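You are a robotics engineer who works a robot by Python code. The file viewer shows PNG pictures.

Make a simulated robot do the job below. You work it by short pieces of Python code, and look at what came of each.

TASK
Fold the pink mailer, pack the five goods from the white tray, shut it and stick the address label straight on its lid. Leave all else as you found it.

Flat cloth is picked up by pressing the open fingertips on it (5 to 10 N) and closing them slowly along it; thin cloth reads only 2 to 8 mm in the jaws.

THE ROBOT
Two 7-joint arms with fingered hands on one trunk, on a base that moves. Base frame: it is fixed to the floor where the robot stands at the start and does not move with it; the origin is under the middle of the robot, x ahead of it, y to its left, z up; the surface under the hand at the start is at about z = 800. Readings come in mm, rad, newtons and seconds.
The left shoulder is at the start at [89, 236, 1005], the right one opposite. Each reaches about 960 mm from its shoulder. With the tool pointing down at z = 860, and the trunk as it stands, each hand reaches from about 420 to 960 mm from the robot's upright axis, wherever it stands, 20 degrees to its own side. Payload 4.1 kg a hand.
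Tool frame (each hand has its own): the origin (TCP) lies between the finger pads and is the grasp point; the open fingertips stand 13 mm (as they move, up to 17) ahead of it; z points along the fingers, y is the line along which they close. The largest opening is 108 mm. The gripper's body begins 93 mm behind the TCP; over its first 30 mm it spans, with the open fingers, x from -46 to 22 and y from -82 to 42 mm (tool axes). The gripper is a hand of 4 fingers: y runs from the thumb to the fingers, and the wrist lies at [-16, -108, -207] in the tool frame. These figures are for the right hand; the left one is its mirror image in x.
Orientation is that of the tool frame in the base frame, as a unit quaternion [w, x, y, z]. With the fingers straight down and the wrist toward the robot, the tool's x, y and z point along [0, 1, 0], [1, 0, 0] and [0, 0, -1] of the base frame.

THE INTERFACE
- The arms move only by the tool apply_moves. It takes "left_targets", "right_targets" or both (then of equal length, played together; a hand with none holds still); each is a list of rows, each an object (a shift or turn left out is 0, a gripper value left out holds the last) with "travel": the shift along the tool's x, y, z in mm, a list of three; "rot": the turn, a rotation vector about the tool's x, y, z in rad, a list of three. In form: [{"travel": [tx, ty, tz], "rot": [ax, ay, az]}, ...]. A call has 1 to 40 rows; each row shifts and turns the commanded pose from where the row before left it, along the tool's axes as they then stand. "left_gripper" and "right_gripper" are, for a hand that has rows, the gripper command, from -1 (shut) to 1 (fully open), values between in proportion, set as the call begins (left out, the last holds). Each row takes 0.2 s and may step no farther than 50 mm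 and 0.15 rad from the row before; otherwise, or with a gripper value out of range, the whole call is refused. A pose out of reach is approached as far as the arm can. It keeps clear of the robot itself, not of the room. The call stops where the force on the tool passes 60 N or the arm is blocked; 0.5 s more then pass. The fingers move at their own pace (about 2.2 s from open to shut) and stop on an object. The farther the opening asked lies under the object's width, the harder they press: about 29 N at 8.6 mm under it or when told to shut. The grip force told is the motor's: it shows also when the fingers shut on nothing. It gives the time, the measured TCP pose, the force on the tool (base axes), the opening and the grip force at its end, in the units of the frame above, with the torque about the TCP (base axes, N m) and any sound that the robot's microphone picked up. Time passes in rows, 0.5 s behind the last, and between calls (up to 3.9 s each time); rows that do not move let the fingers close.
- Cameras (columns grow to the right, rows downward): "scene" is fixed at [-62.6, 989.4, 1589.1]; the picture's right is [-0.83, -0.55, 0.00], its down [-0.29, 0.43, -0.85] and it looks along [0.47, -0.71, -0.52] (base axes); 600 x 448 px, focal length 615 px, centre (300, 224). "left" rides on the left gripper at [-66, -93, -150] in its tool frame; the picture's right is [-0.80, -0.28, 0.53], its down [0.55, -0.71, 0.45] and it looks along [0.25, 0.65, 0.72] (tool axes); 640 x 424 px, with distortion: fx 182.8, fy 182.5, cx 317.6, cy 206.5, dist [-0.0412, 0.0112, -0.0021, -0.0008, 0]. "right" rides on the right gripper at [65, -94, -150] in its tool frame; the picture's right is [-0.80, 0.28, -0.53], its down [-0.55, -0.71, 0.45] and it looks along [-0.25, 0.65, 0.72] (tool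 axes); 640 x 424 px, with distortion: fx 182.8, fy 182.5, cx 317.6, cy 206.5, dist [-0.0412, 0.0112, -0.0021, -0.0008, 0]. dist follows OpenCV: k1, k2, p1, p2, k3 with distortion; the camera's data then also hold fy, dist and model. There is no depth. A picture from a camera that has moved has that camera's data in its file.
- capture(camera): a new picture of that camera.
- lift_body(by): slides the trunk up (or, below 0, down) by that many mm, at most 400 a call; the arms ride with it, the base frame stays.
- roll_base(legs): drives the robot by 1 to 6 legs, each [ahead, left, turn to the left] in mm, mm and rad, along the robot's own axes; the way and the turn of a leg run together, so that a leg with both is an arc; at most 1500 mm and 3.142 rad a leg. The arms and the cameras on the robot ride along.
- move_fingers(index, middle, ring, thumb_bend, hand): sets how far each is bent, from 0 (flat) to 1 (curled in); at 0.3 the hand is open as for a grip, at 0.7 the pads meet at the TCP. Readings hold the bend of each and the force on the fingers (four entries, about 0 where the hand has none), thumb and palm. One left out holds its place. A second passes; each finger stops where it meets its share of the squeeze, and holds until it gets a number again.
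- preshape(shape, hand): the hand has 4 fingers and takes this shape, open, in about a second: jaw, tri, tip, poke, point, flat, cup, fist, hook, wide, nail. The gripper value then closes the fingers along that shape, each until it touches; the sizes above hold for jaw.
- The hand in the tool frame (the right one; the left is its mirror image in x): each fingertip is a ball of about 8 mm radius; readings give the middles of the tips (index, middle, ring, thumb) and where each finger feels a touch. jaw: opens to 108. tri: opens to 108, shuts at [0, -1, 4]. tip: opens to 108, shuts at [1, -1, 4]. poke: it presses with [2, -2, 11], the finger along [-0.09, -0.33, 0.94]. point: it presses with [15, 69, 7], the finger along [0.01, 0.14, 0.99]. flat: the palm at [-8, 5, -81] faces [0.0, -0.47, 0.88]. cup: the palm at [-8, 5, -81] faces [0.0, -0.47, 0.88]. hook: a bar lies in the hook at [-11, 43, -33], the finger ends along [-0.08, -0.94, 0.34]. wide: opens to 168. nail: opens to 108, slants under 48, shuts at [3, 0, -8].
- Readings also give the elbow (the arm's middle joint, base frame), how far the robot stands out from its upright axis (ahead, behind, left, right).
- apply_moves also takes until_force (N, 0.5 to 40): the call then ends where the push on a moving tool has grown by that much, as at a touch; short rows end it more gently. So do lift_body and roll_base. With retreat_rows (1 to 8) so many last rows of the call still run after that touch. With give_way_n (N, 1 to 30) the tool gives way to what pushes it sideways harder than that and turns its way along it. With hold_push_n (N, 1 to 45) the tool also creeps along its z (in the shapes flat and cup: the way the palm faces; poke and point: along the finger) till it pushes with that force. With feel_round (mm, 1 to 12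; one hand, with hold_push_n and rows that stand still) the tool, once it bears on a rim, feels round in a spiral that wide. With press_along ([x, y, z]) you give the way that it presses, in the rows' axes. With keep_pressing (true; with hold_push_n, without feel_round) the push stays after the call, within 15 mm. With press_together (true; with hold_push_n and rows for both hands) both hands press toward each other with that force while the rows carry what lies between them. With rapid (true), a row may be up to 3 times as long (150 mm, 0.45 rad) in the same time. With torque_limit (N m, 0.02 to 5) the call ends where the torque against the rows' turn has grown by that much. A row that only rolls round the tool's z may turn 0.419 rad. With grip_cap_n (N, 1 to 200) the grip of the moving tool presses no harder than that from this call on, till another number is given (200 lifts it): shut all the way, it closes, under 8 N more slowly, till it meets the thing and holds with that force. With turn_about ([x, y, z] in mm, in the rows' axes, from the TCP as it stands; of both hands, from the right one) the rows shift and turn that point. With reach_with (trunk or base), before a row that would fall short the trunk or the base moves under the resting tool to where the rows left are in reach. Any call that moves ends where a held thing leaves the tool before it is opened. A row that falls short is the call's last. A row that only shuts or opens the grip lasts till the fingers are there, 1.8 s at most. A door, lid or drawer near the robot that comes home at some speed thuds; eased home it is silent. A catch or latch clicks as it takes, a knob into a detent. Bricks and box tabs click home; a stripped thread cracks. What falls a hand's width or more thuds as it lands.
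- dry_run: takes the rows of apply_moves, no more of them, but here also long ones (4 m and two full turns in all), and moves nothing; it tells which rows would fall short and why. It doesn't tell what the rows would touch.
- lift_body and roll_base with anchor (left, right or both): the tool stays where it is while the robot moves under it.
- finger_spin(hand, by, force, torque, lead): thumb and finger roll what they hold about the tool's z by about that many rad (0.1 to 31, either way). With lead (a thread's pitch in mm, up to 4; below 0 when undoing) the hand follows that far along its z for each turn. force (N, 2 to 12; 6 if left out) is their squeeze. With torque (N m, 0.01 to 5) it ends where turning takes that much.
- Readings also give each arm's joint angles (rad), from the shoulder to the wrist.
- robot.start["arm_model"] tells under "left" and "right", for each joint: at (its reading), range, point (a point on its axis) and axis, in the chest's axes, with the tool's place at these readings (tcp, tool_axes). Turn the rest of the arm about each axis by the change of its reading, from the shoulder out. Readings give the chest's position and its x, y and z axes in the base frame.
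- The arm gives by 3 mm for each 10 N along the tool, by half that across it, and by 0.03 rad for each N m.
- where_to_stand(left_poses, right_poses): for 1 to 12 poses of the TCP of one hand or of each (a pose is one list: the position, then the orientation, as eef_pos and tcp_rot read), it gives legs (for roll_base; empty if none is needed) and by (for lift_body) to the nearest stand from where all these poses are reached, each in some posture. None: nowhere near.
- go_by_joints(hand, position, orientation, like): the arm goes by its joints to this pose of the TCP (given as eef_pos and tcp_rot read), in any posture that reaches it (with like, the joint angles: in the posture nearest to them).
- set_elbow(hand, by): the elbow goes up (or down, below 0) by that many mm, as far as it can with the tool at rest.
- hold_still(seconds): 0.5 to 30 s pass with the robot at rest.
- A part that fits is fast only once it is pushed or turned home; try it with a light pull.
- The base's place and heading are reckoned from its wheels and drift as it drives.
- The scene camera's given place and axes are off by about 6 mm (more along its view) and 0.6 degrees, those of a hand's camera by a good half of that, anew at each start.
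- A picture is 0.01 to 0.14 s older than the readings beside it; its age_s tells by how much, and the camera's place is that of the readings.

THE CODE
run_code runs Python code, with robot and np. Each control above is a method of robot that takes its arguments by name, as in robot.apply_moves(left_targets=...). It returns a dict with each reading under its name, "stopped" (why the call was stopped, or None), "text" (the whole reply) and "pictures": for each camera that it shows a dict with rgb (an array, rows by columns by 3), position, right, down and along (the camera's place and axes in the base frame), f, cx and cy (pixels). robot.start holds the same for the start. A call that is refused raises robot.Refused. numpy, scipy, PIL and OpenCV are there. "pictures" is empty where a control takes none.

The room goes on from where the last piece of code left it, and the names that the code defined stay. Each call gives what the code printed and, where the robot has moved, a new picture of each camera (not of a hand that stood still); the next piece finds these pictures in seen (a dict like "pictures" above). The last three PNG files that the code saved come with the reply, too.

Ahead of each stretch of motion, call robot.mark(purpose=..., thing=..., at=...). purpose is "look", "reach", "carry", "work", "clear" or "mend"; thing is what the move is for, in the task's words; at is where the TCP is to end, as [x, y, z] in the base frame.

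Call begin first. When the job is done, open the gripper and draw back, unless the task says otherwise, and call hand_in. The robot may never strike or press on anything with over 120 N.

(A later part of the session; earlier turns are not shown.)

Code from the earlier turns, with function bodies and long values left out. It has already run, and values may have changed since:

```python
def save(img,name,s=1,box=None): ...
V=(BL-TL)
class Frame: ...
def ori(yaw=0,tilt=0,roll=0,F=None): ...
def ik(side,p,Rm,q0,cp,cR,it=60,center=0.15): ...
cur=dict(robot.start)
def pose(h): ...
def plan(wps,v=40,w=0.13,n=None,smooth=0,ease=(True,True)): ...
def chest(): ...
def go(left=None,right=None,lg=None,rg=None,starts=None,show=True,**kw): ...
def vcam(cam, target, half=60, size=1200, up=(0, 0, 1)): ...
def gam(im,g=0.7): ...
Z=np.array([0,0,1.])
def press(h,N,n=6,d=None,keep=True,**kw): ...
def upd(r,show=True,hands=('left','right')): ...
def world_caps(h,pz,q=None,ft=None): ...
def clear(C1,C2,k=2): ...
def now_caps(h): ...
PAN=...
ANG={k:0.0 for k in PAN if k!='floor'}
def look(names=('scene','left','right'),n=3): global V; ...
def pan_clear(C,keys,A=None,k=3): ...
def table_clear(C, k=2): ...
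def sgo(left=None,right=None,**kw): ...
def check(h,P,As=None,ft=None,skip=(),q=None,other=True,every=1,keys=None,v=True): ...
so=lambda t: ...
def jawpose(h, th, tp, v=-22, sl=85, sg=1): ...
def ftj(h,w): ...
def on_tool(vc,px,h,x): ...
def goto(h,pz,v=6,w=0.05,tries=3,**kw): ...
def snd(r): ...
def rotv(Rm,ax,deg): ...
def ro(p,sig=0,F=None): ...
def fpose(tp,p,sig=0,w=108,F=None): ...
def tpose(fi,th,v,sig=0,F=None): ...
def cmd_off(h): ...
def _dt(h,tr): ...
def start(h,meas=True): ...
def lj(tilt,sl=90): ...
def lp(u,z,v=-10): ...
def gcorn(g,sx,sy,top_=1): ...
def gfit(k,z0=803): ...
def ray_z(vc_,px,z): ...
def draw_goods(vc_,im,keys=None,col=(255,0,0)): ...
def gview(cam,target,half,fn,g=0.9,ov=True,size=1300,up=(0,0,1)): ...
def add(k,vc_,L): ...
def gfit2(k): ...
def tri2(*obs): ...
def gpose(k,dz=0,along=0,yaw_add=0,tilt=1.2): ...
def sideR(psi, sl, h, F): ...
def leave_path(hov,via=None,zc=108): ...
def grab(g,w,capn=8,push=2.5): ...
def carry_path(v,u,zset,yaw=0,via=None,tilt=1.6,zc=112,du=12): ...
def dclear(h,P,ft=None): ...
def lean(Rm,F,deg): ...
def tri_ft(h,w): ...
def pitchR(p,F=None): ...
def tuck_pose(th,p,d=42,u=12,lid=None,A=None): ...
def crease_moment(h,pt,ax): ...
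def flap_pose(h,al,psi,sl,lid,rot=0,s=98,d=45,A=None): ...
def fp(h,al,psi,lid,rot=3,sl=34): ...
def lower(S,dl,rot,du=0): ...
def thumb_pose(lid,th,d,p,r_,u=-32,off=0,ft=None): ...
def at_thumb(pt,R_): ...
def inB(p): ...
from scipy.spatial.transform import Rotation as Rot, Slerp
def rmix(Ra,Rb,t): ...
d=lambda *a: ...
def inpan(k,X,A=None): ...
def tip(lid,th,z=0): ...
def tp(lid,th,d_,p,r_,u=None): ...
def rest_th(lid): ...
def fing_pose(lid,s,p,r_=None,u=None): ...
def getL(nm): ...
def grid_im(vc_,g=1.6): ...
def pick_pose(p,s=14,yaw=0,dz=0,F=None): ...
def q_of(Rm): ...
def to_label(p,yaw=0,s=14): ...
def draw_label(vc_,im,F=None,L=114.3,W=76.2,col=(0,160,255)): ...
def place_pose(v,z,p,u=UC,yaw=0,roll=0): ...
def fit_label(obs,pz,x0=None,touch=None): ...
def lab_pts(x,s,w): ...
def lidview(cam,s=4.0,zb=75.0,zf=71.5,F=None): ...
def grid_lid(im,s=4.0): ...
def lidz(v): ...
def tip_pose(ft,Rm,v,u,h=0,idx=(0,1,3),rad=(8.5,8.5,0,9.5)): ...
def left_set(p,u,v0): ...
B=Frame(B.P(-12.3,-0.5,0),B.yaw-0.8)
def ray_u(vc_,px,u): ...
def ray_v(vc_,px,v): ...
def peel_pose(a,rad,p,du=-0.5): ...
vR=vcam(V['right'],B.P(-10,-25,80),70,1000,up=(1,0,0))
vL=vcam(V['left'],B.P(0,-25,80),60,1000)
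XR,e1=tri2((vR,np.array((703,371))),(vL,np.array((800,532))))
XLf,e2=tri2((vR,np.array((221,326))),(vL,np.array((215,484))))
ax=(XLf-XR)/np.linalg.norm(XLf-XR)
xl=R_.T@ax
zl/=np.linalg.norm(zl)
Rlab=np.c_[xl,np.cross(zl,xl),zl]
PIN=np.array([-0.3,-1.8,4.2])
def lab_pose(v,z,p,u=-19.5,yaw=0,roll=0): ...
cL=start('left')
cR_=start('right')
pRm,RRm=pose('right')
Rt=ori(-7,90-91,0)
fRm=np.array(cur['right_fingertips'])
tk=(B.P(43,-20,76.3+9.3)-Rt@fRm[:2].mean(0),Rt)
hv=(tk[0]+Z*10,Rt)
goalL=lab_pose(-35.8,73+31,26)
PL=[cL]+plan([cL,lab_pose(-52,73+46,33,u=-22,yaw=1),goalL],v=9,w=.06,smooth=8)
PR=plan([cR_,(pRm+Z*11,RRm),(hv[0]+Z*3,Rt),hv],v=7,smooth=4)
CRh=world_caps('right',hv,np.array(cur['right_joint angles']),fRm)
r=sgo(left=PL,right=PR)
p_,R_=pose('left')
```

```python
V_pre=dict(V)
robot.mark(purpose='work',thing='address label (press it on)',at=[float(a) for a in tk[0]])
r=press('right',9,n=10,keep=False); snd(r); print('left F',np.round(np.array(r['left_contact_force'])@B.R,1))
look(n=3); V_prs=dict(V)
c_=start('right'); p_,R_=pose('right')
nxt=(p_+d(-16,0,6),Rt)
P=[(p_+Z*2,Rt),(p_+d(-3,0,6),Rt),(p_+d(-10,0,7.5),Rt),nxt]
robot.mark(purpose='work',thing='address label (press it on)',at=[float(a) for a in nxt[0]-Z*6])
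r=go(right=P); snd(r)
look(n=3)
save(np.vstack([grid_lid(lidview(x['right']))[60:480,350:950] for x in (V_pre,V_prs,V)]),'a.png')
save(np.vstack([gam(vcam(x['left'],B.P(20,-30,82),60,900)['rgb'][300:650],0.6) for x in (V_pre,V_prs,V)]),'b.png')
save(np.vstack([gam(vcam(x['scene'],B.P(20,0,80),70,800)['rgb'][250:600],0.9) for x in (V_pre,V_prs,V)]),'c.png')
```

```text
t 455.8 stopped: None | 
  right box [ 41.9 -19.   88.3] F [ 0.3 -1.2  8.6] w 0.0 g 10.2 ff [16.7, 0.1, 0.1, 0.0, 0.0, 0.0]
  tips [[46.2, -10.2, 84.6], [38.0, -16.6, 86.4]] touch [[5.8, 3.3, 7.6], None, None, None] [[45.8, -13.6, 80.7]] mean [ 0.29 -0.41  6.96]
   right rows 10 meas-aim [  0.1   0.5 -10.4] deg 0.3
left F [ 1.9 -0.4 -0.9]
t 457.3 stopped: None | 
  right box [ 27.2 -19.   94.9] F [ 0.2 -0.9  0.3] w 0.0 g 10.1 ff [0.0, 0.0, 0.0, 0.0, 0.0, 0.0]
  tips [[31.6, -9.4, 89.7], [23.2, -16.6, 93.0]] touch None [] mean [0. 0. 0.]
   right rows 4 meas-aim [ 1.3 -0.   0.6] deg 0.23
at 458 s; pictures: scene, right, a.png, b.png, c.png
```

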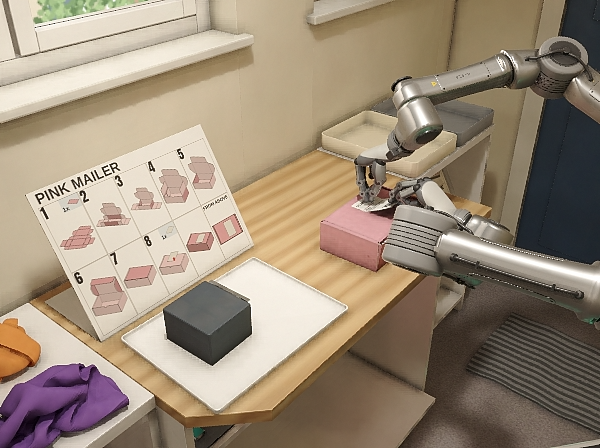

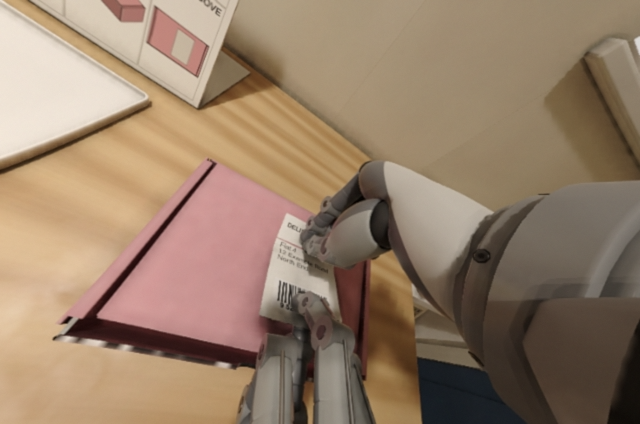

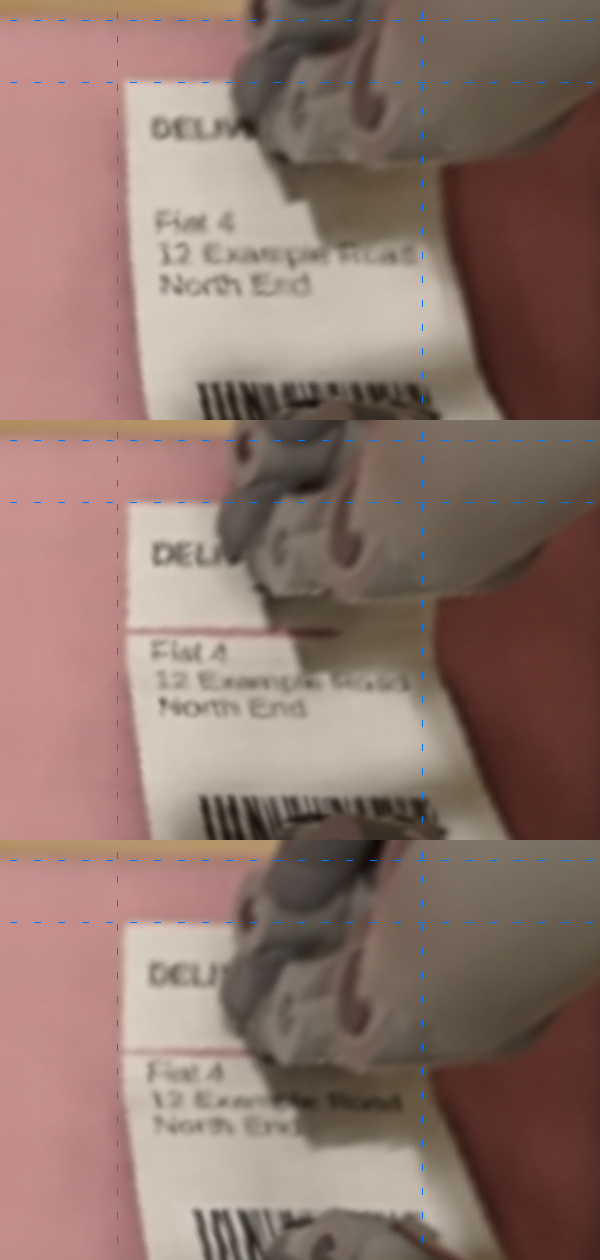

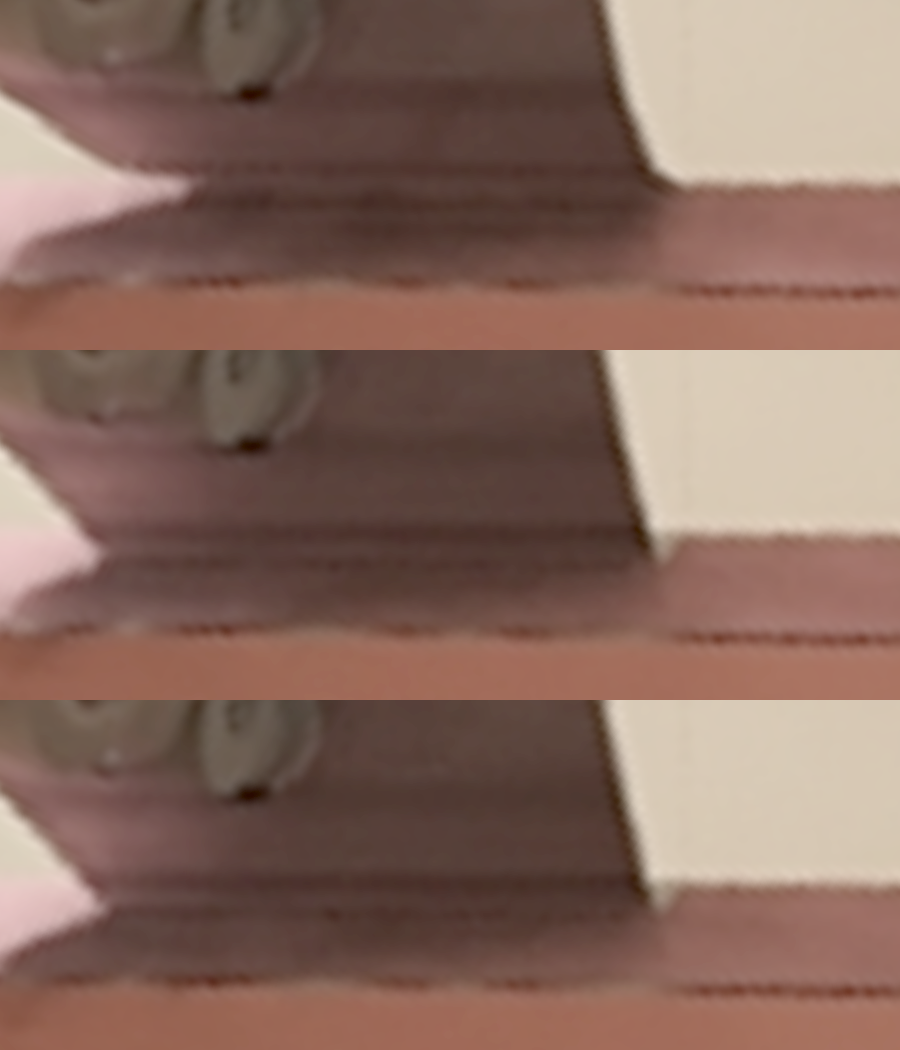

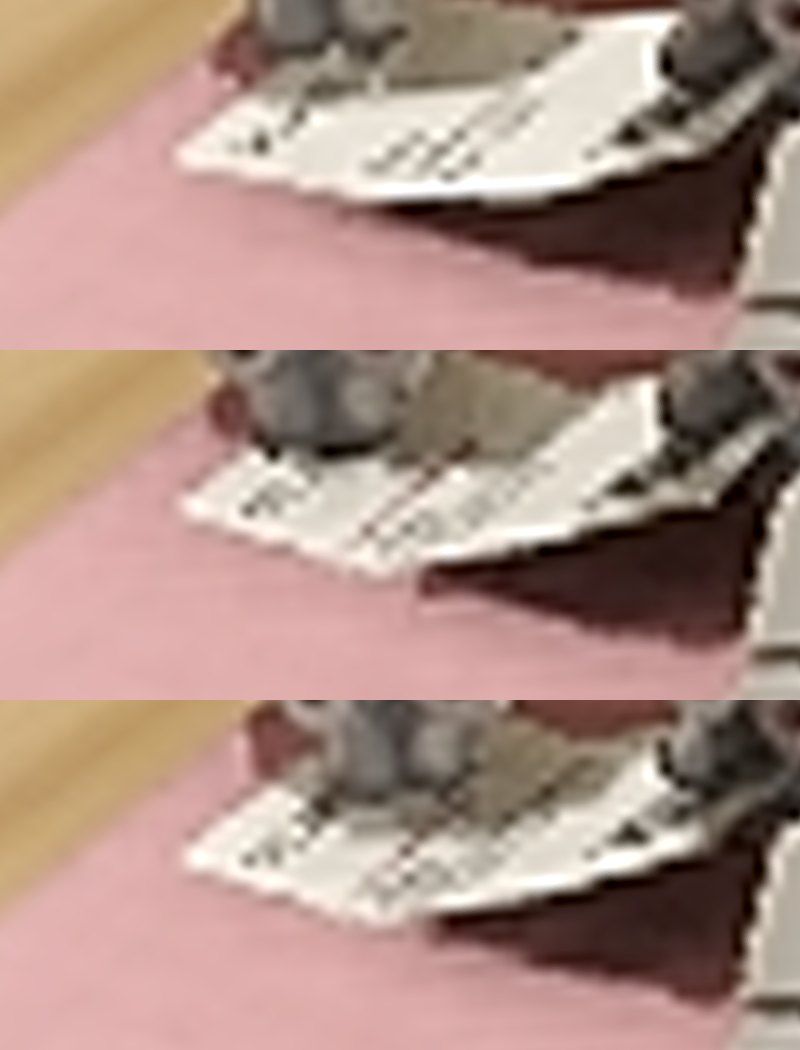

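```python
robot.mark(purpose='clear',thing='address label',at=[float(a) for a in pose('left')[0]])
r=robot.move_fingers(index=0.52,middle=0.52,hand='left'); upd(r,hands=('left',)); print(cur['left_fingertips'],cur['left_bend'],cur.get('left_touch'))
robot.mark(purpose='work',thing='address label (press it on)',at=[float(a) for a in pose('right')[0]-Z*5])
r=press('right',9,n=7,keep=True); snd(r); print('left F',np.round(np.array(r['left_contact_force'])@B.R,1),r['left_finger forces'])
look(n=3)
save(grid_lid(lidview(V['right'])),'a.png')
save(gam(vcam(V['left'],B.P(-25,-25,90),60,900)['rgb'],0.6),'b.png')
save(gam(vcam(V['scene'],B.P(0,-10,85),80,800)['rgb'],0.9),'c.png')
```

```text
t 459.3 stopped: None | 
  left box [-41.  -20.5 106.6] F [-0.4 -0.3  0.4] w 10.2 g 0.8 ff [0.0, 0.1, 0.0, 0.0, 1.0, 0.0]
  tips [[-28.6, -29.9, 115.8], [-41.0, -21.5, 96.6]] touch [None, None, None, [-0.9, -2.0, 3.2]] [[-39.0, -21.4, 103.4]] mean [ 0.04  0.01 -0.15]
[[-8.9, 14.0, 7.2], [8.4, 14.8, 3.4], [27.4, -5.0, -71.4], [-1.2, -9.0, 4.4]] [0.6, 0.65, 1.0, 0.71] [None, None, None, [-0.9, -2.0, 3.2]]
t 462.6 stopped: None | 
  right box [ 27.2 -18.1  88.7] F [ 0.8 -1.   8.1] w 0.0 g 10.1 ff [15.8, 0.0, 0.0, 0.1, 0.0, 0.0]
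  tips [[32.7, -8.2, 84.6], [23.2, -15.5, 87.1]] touch [[7.0, 3.9, 8.7], None, None, None] [[31.8, -11.6, 80.0]] mean [ 0.54 -0.9   7.49]
   right rows 7 meas-aim [ 0.1  1.2 -4.4] deg 0.37
left F [-1.1 -0.2  0.4] [0.0, 0.0, 0.0, 0.0, 0.9, 0.0]
at 463 s; pictures: scene, right, left, a.png, b.png, c.png
```

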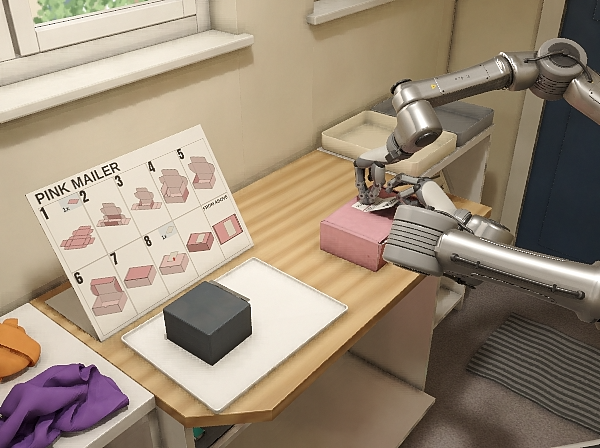

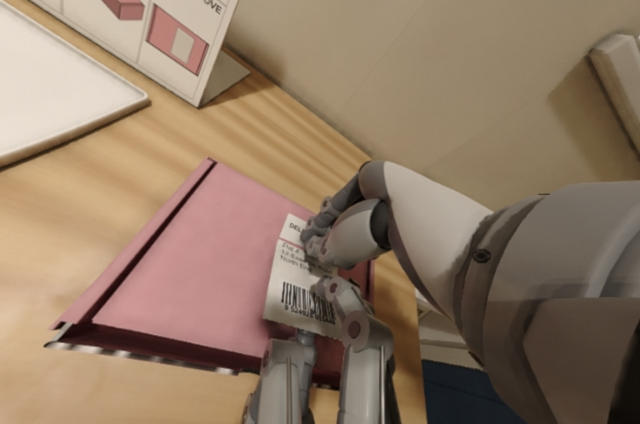

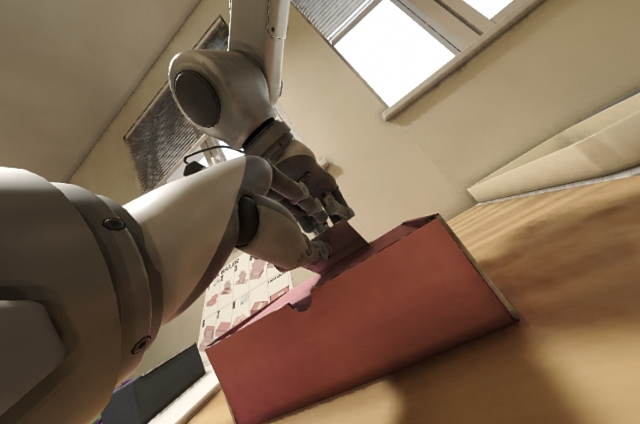

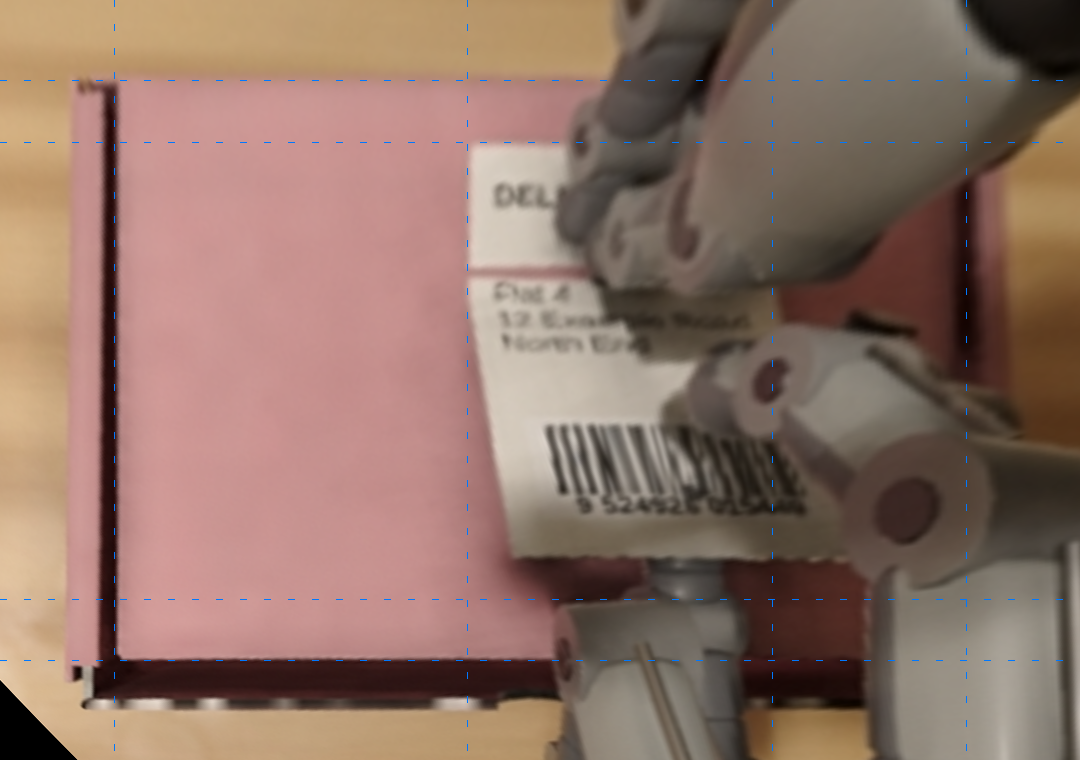

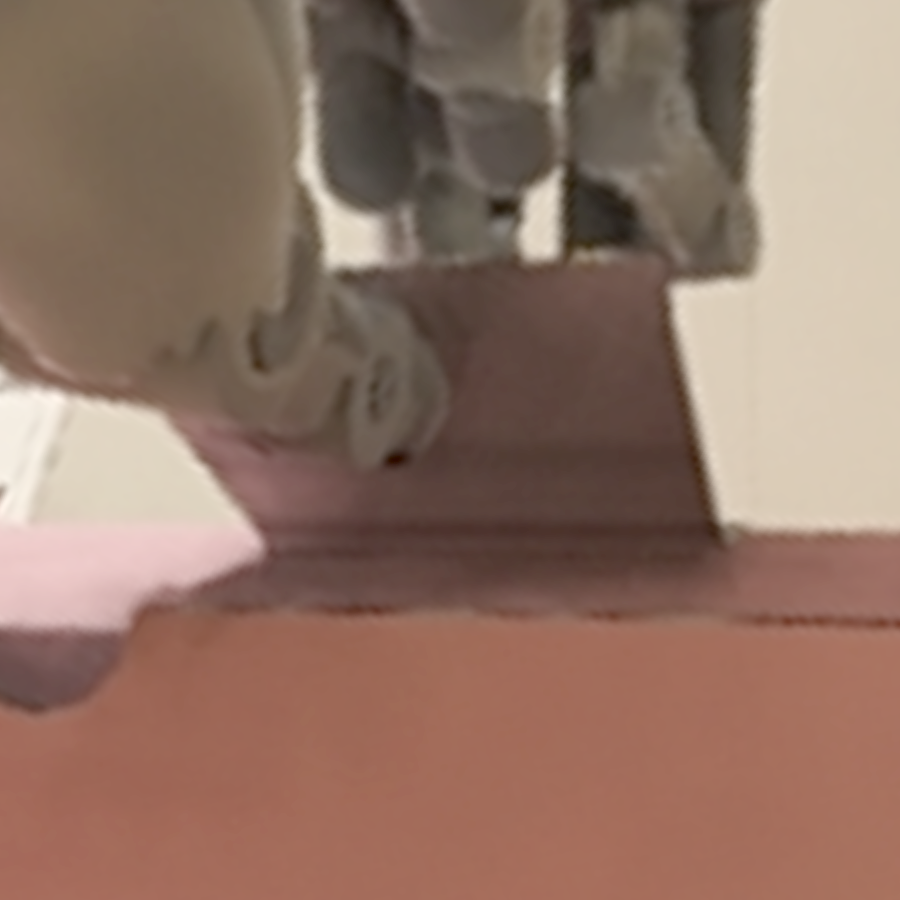

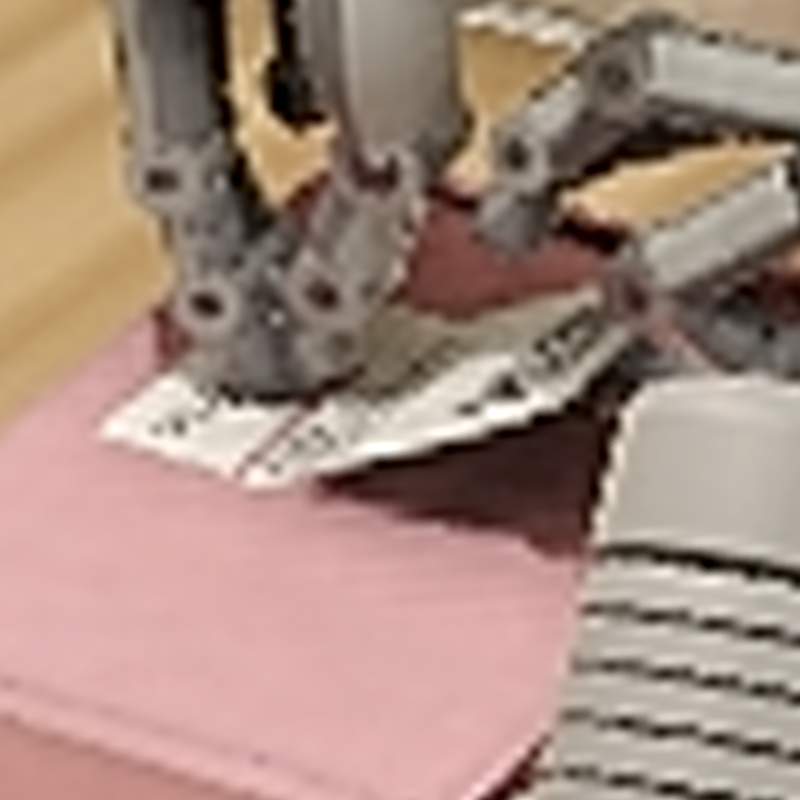

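```python
print(cur['left_fingertips'],cur['left_bend'])
c_=start('left')
P=[(c_[0]+d(dv,0,dz),c_[1]) for dv,dz in ((-3,0),(-7,-0.5),(-12,-1),(-17,-2),(-22,-3),(-27,-3),(-32,-3),(-37,-3))]
robot.mark(purpose='clear',thing='address label',at=[float(a) for a in P[-1][0]])
r=go(left=P,until_force=3.5); snd(r); print('right F',np.round(np.array(r['right_contact_force'])@B.R,1))
look(n=3)
save(grid_lid(lidview(V['right'])),'a.png')
save(gam(vcam(V['left'],B.P(-45,-25,85),60,900)['rgb'],0.6),'b.png')
save(gam(vcam(V['scene'],B.P(0,-10,85),80,800)['rgb'],0.9),'c.png')
```

```text
[[-11.5, 31.6, 8.2], [7.3, 27.2, 5.0], [27.4, -5.0, -71.4], [-1.2, -9.0, 4.4]] [0.49, 0.55, 1.0, 0.72]
t 463.9 stopped: stopped in row 3 (left hand): the force on the tool changed by as much as was asked; the commanded pose now lies on the row's line, as far along as the tool got | 
  left box [-41.9 -19.5 106.6] F [ 0.3  0.6 -0.3] w 28.2 g 0.5 ff [0.1, 0.1, 0.0, 0.0, 0.8, 0.0]
  tips [[-21.0, -32.0, 131.2], [-42.2, -19.5, 96.6]] touch [None, None, None, [-0.9, -1.3, 6.7]] [[-36.5, -20.5, 102.5]] mean [0. 0. 0.]
   left rows 8 meas-aim [35.2  0.5  2.1] deg 0.19
TXT ["stopped in row 3 (left hand): the force on the tool changed by as much as was asked; the commanded pose now lies on the row's line, as far along as the tool got"]
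right F [ 0.1 -1.   8.5]
at 464 s; pictures: scene, a.png, b.png, c.png
```

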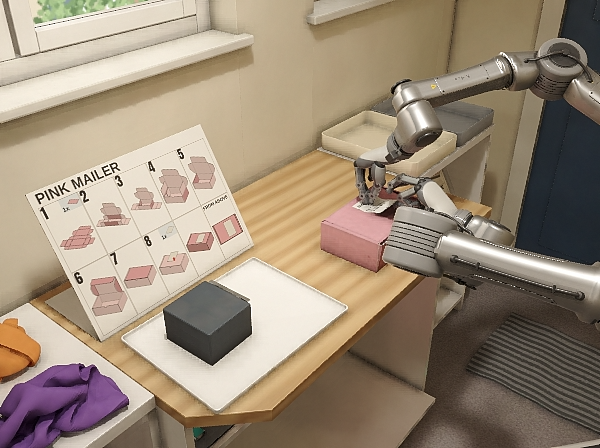

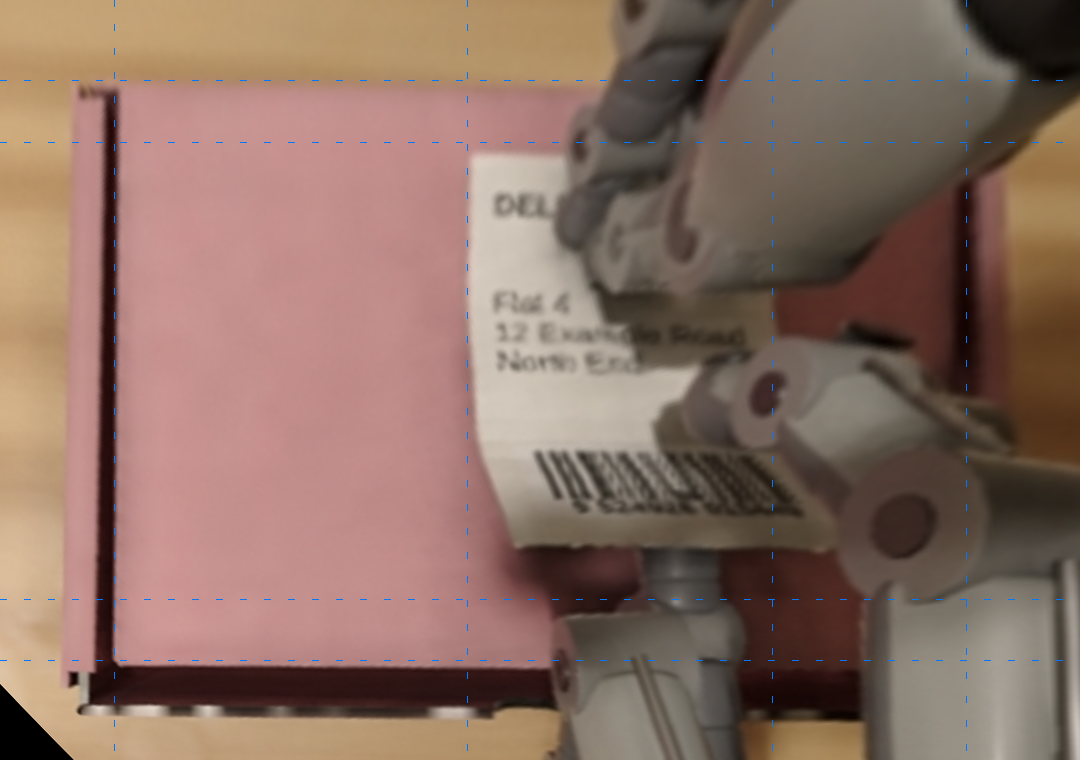

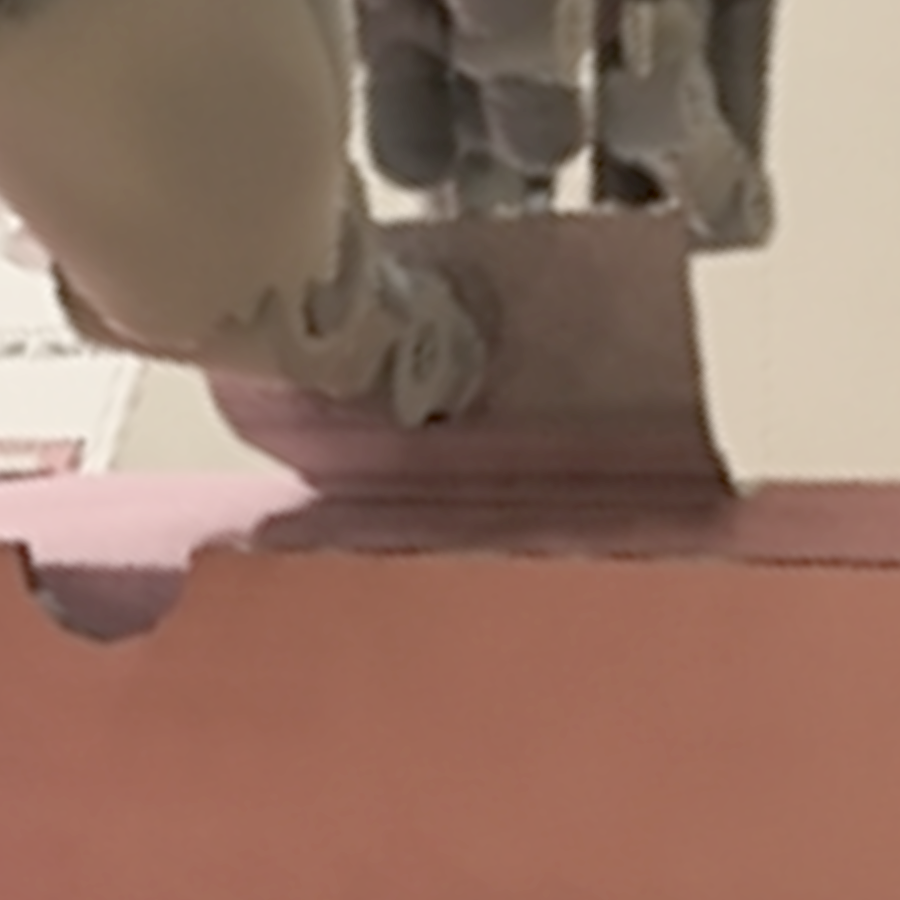

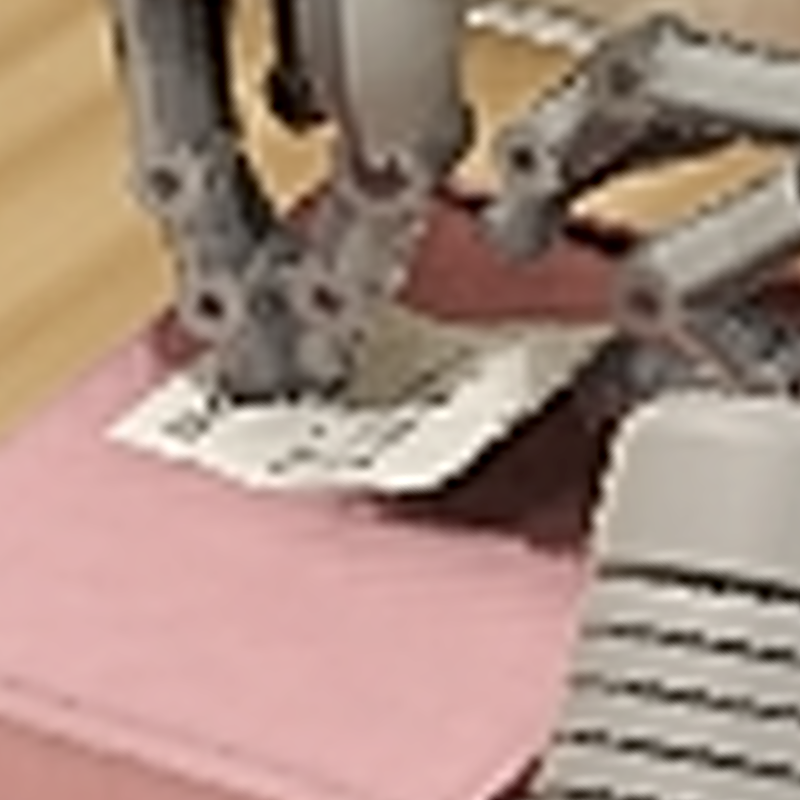

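```python
B=Frame(B.P(-2.3,0.6,0),B.yaw-0.5)
save(grid_lid(lidview(V['right'])),'a.png')
pL,RL=pose('left'); fLm=np.array(cur['left_fingertips']); print(fLm,inB(pL+RL@fLm[3]))
CRn=now_caps('right'); qL=np.array(cur['left_joint angles'])
ux=B.R@np.array([0,1.,0])
def lthumb(v,z,p,u=None,ft=None):
    ft=fLm if ft is None else ft
    Rm=Rot.from_rotvec(ux*np.radians(p-26)).as_matrix()@RL; u=inB(pL+RL@fLm[3])[1] if u is None else u
    return (B.P(v,u,z)-Rm@ft[3],Rm)
print(np.round(B.R.T@lthumb(-48,84,60)[1],2))
for p in (45,50,55,60,65,70):
    pz=lthumb(-47,84,p); C=world_caps('left',pz,None,fLm)
    print(p,clear(C,CRn,3),pan_clear(C,list(PAN),ANG,400)[:2],inB(pz[0]+pz[1]@fLm[0]))
```

```text
[[-11.5  31.6   8.2]
 [  7.3  27.2   5. ]
 [ 27.4  -5.  -71.4]
 [ -0.1  -9.1   4.1]] [-39.8 -20.4  96.6]
[[ 0.03  0.87  0.5 ]
 [ 1.   -0.02 -0.01]
 [ 0.    0.5  -0.87]]
45 [(12, 'mid2', 'th1'), (14, 'mid3', 'th1'), (15, 'idx2', 'th1')] [(2, 'th3', 'lid'), (13, 'th3', 'tuck')] [-15.6 -32.8 109.7]
50 [(10, 'mid2', 'th1'), (11, 'mid3', 'th1'), (13, 'idx2', 'th1')] [(2, 'th3', 'lid'), (13, 'th3', 'tuck')] [-13.4 -32.8 106.9]
55 [(8, 'mid2', 'th1'), (9, 'mid3', 'th1'), (10, 'mid2', 'th2')] [(2, 'th3', 'lid'), (14, 'th3', 'tuck')] [-11.6 -32.8 103.9]
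60 [(3, 'palm', 'flange'), (5, 'palm', 'flange'), (5, 'mid2', 'th1')] [(2, 'th3', 'lid'), (15, 'th3', 'tuck')] [-10.  -32.8 100.7]
65 [(-5, 'palm', 'flange'), (-2, 'palm', 'flange'), (0, 'mid1', 'flange')] [(2, 'th3', 'lid'), (15, 'th3', 'tuck')] [ -8.7 -32.8  97.4]
70 [(-11, 'palm', 'flange'), (-7, 'palm', 'flange'), (-4, 'mid1', 'flange')] [(2, 'th3', 'lid'), (12, 'idx3', 'lid')] [ -7.6 -32.8  94. ]
at 464 s; pictures: a.png
```

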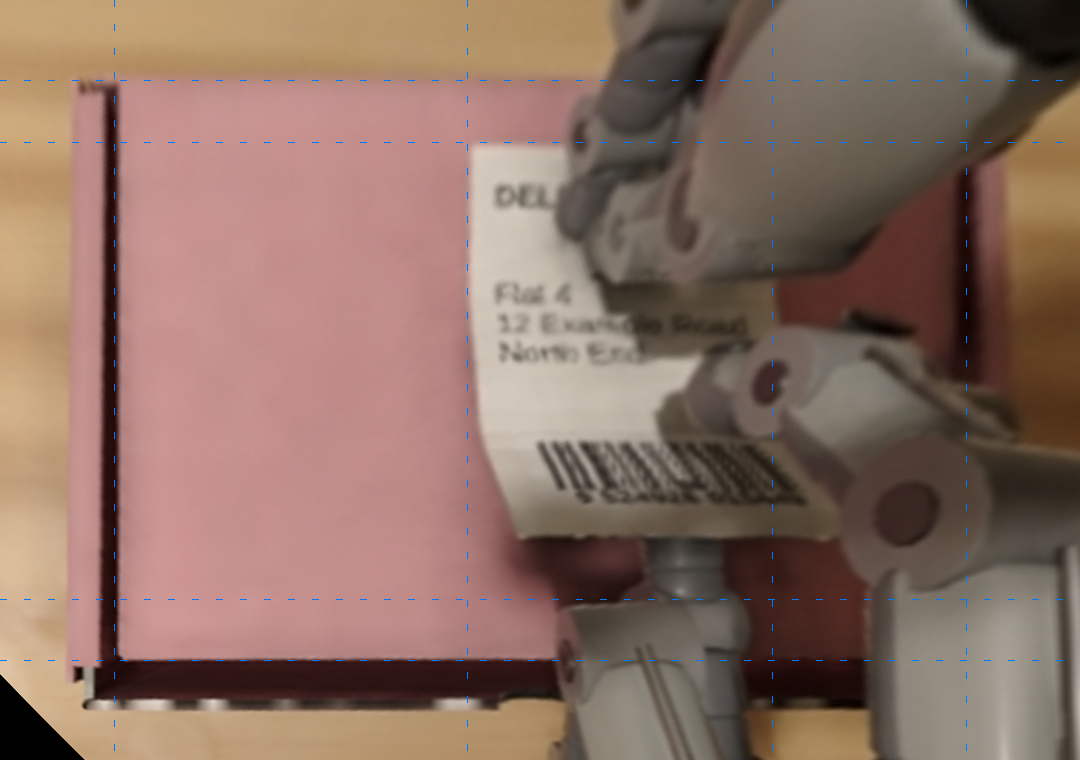

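```python
keys=[(-40.2,95.3,30),(-41,93,36),(-42.3,90.5,42),(-44,87.8,48),(-46,85.5,54),(-48.5,84.8,57),(-51.5,84.6,59.5),(-54.5,84.6,61.5),(-58,84.8,63.5),(-62,85.5,65),(-66,87,66)]
P=[lthumb(*k) for k in keys]
check('left',P,ft=fLm,every=2)
robot.mark(purpose='clear',thing='address label (peel the thumb off)',at=[float(a) for a in P[-1][0]])
r=sgo(left=P,until_force=6); snd(r); print('right F',np.round(np.array(r['right_contact_force'])@B.R,1))
look(n=3)
save(grid_lid(lidview(V['right'])),'a.png')
save(gam(vcam(V['left'],B.P(-40,-25,80),70,900)['rgb'],0.6),'b.png')
save(gam(vcam(V['scene'],B.P(0,-10,85),80,800)['rgb'],0.9),'c.png')
```

```text
0 e0 m0.29 [ 2.  -0.2 -1.7  2. ] [(14, 'th3', 'lid'), (20, 'th2', 'lid'), (20, 'th2', 'tuck')] [(79, 'wrist2', 'table')] [(13, 'mid3', 'th1')]
2 e0 m0.38 [ 2.1 -0.1 -1.6  1.9] [(9, 'th3', 'lid'), (19, 'th2', 'lid'), (20, 'th2', 'tuck')] [(82, 'th3', 'table')] [(8, 'mid2', 'th1')]
4 e0 m0.42 [ 2.1  0.2 -1.6  1.8] [(4, 'th3', 'lid'), (16, 'th3', 'tuck'), (19, 'th2', 'lid')] [(76, 'th3', 'table')] [(6, 'mid2', 'th1')]
6 e0 m0.43 [ 2.1  0.3 -1.6  1.7] [(3, 'th3', 'lid'), (12, 'th3', 'tuck'), (18, 'th3', 'front')] [(76, 'th3', 'table')] [(7, 'palm', 'flange')]
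8 e0 m0.42 [ 2.1  0.4 -1.6  1.7] [(4, 'th3', 'lid'), (7, 'th3', 'tuck'), (14, 'th3', 'front')] [(76, 'th3', 'table')] [(6, 'palm', 'flange')]
10 e0 m0.40 [ 2.1  0.5 -1.6  1.7] [(6, 'th3', 'lid'), (6, 'th3', 'tuck'), (9, 'th3', 'front')] [(78, 'th3', 'table')] [(7, 'palm', 'flange')]
t 467.1 stopped: None | 
  left box [-59.3 -20.1  94.3] F [-0.  -0.8 -0.4] w 33.9 g 0.1 ff [0.0, 0.1, 0.1, 0.1, 0.1, 0.0]
  tips [[-21.5, -30.0, 103.0], [-66.3, -20.5, 87.8]] touch None [] mean [0. 0. 0.]
   left rows 11 meas-aim [ 0.   0.4 -0.1] deg 0.28
right F [-0.5 -0.5  8.6]
at 467 s; pictures: scene, left, a.png, b.png, c.png
```

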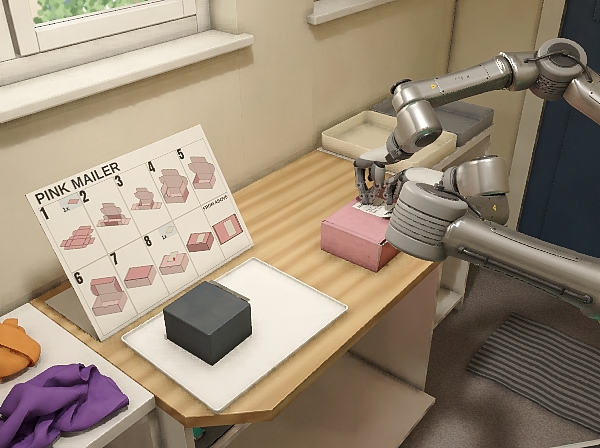

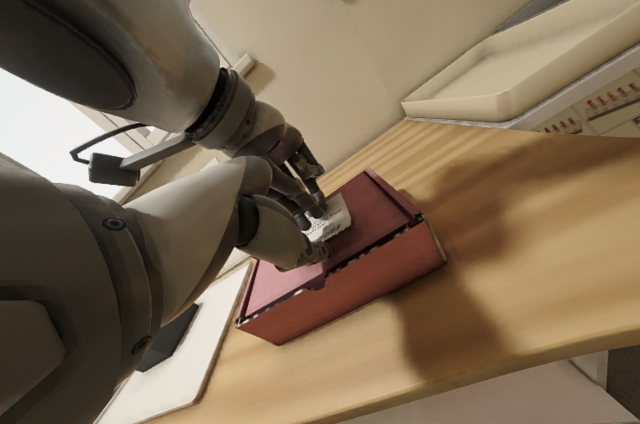

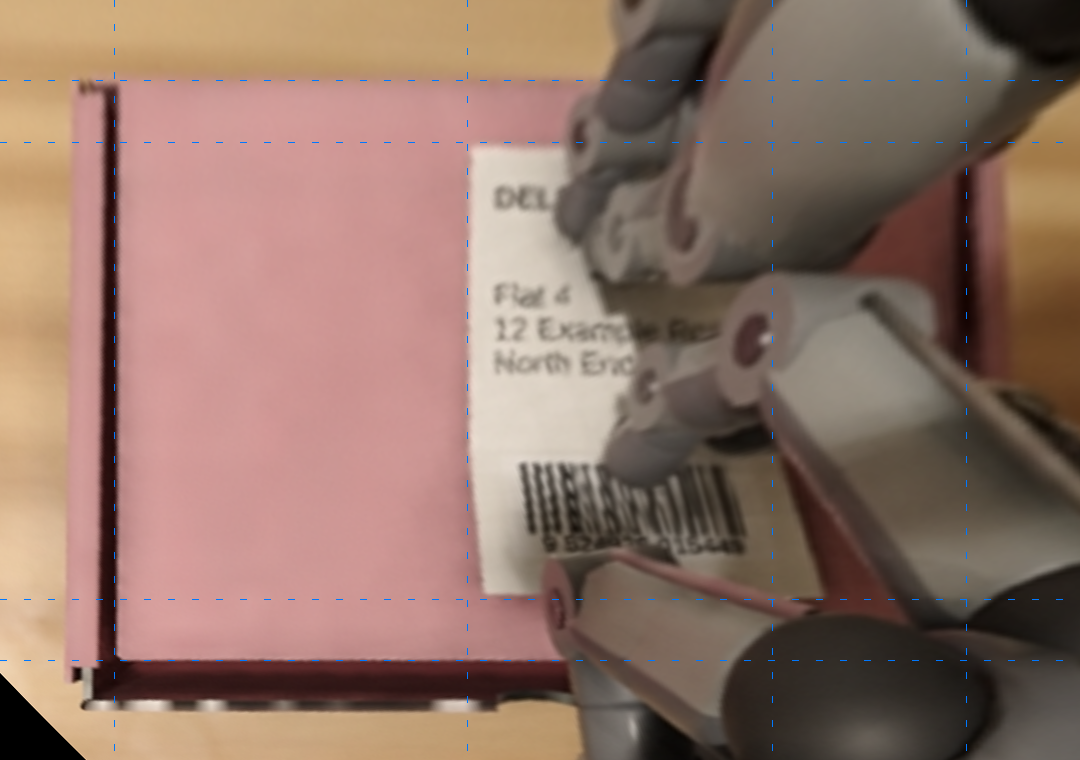

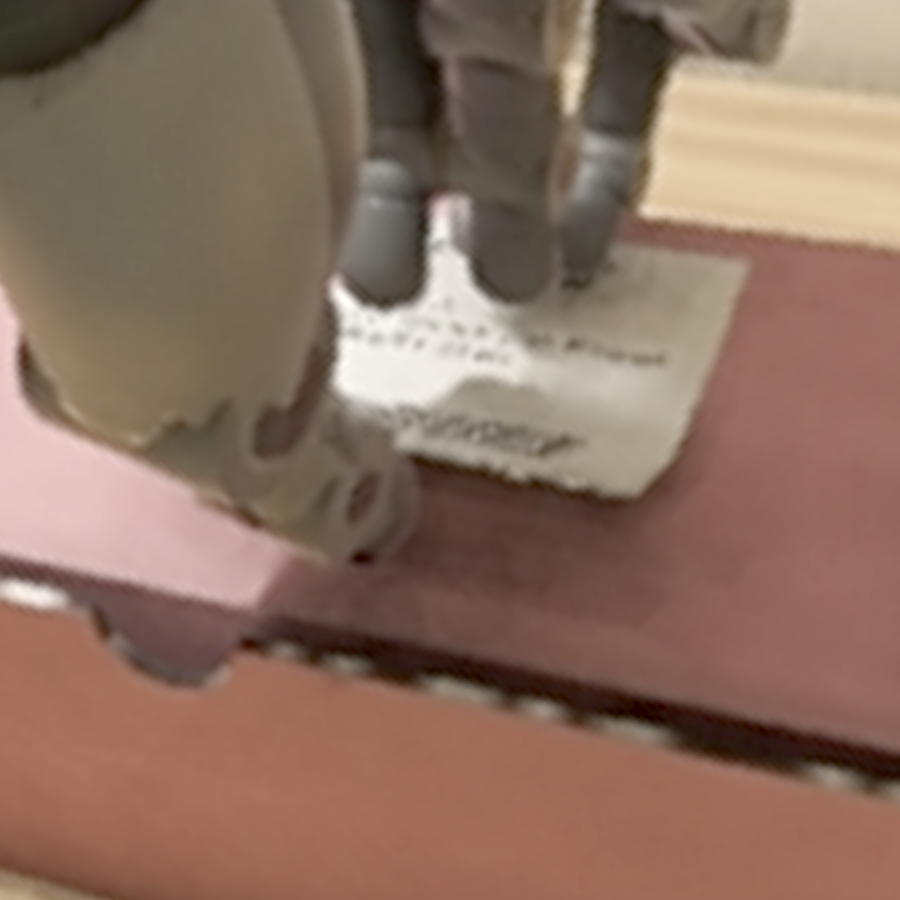

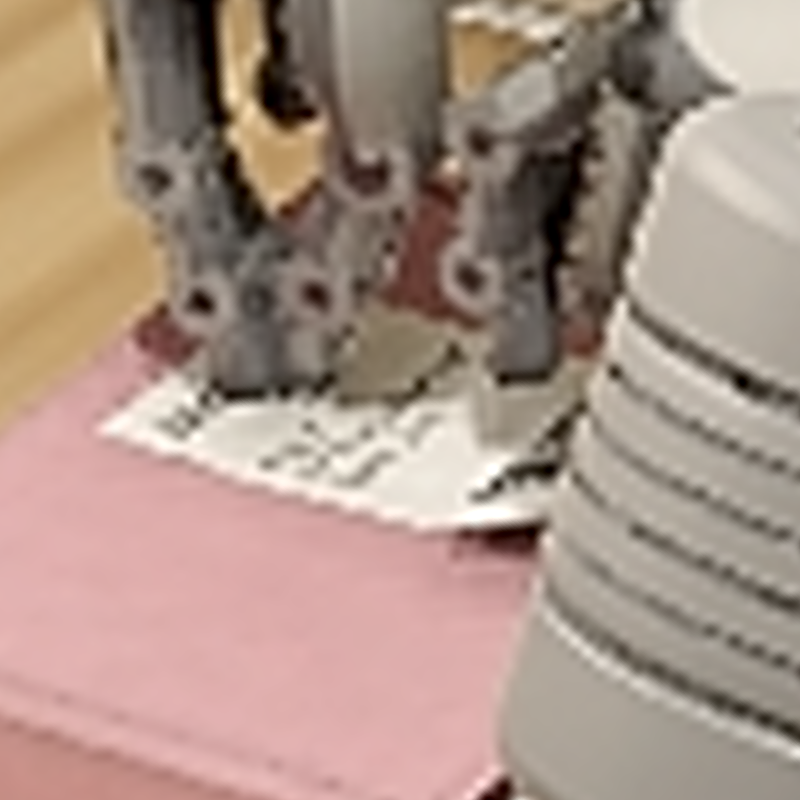

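```python
cL=start('left'); cR_=start('right'); pRm,RRm=pose('right'); fRm=np.array(cur['right_fingertips'])
Rt=ori(-7,90-91,0)
def rtip(v,u,h): return (B.P(v,u,71.5+(v+70)*3.5/145+1.5+8.6+h)-Rt@fRm[0],Rt)
print(inB(pRm+RRm@fRm[0]),inB(rtip(34,-9,0)[0]+Rt@fRm[0]))
Rrest=ori(-5,90-66,0)
restL=(B.P(-120,230,185),Rrest)
PL=plan([cL,(cL[0]+d(-30,4,26),cL[1]),(B.P(-115,70,160),rmix(cL[1],Rrest,.5)),restL],v=36,smooth=20)
PR=[cR_,cR_]+plan([cR_,(pRm+d(0,0,6),Rt),rtip(12,-15,7),rtip(4,-17,3.5)],v=8,smooth=4)
print(len(PL),len(PR))
n=max(len(PL),len(PR)); qL=np.array(cur['left_joint angles']); qR=np.array(cur['right_joint angles'])
for i in range(n):
    a=PL[min(i,len(PL)-1)]; b=PR[min(i,len(PR)-1)]
    qL,eL,mL,_=ik('left',a[0],a[1],qL,*chest(),it=14,center=0.1); CL=world_caps('left',a,qL,tri_ft('left',min(72,34+10*i))); CR=world_caps('right',b,None,fRm)
    print(i,round(eL),round(mL,2),clear(CL,CR,1),pan_clear(CL,list(PAN),ANG,400)[:1],table_clear(CL,1))
robot.mark(purpose='work',thing='address label (press it on)',at=[float(a) for a in rtip(4,-17,0)[0]])
r=sgo(left=PL,right=PR,lg=60); snd(r)
r=press('right',10,n=7,keep=False); snd(r)
look(n=3)
save(grid_lid(lidview(V['right'])),'a.png')
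save(gam(vcam(V['scene'],B.P(0,-10,75),140,900)['rgb'],0.9),'c.png')
```

```text
[34.4 -8.  83.5] [34.  -9.  84.1]
11 9
0 0 0.36 [(7, 'palm', 'flange')] [(9, 'th3', 'front')] [(81, 'th3')]
1 0 0.29 [(9, 'idx1', 'flange')] [(33, 'th3', 'front')] [(95, 'th3')]
2 0 0.22 [(14, 'idx1', 'flange')] [(55, 'th3', 'front')] [(109, 'th3')]
3 0 0.16 [(15, 'mid1', 'cam')] [(72, 'th3', 'front')] [(120, 'th3')]
4 0 0.11 [(7, 'idx1', 'cam')] [(86, 'th3', 'front')] [(129, 'th3')]
5 0 0.08 [(19, 'idx1', 'cam')] [(93, 'th3', 'front')] [(136, 'th3')]
6 0 0.06 [(46, 'idx1', 'cam')] [(101, 'idx3', 'inL')] [(141, 'th3')]
7 0 0.05 [(77, 'idx1', 'cam')] [(112, 'idx3', 'outL')] [(146, 'th3')]
8 0 0.06 [(109, 'idx1', 'cam')] [(130, 'idx3', 'outL')] [(151, 'th3')]
9 0 0.06 [(129, 'idx1', 'cam')] [(144, 'idx3', 'outL')] [(155, 'th3')]
10 0 0.06 [(139, 'idx1', 'cam')] [(151, 'idx3', 'outL')] [(156, 'th3')]
t 470.8 stopped: None | 
  left box [-119.   232.   184.6] F [0.6 0.1 0.7] w 58.4 g 0.0 ff [0.0, 0.1, 0.0, 0.0, 0.0, 0.0]
  right box [  0.4 -25.5  91.5] F [-0.1  0.1 -0.3] w 0.0 g 10.2 ff [0.0, 0.1, 0.0, 0.0, 0.0, 0.1]
  tips [[-84.4, 219.3, 196.1], [-152.1, 238.8, 166.6]] touch None [] mean [0. 0. 0.]
  tips [[4.6, -16.3, 86.6], [-2.3, -23.5, 90.2]] touch None [] mean [0. 0. 0.]
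   left rows 11 meas-aim [ 1.   2.  -0.4] deg 0.18
   right rows 11 meas-aim [0.5 0.4 0.4] deg 0.19
t 472.6 stopped: None | 
  right box [  1.  -24.8  88. ] F [ 1.6 -0.4  8.4] w 0.0 g 9.3 ff [17.1, 0.0, 0.1, 0.1, 0.0, 0.0]
  tips [[5.3, -15.5, 83.2], [-2.8, -22.0, 85.9]] touch [[6.5, 3.9, 9.0], None, None, None] [[5.6, -18.8, 79.0]] mean [ 1.1  -0.95  9.6 ]
   right rows 7 meas-aim [ 0.6  0.8 -3.5] deg 0.54
at 473 s; pictures: scene, right, left, a.png, c.png
```

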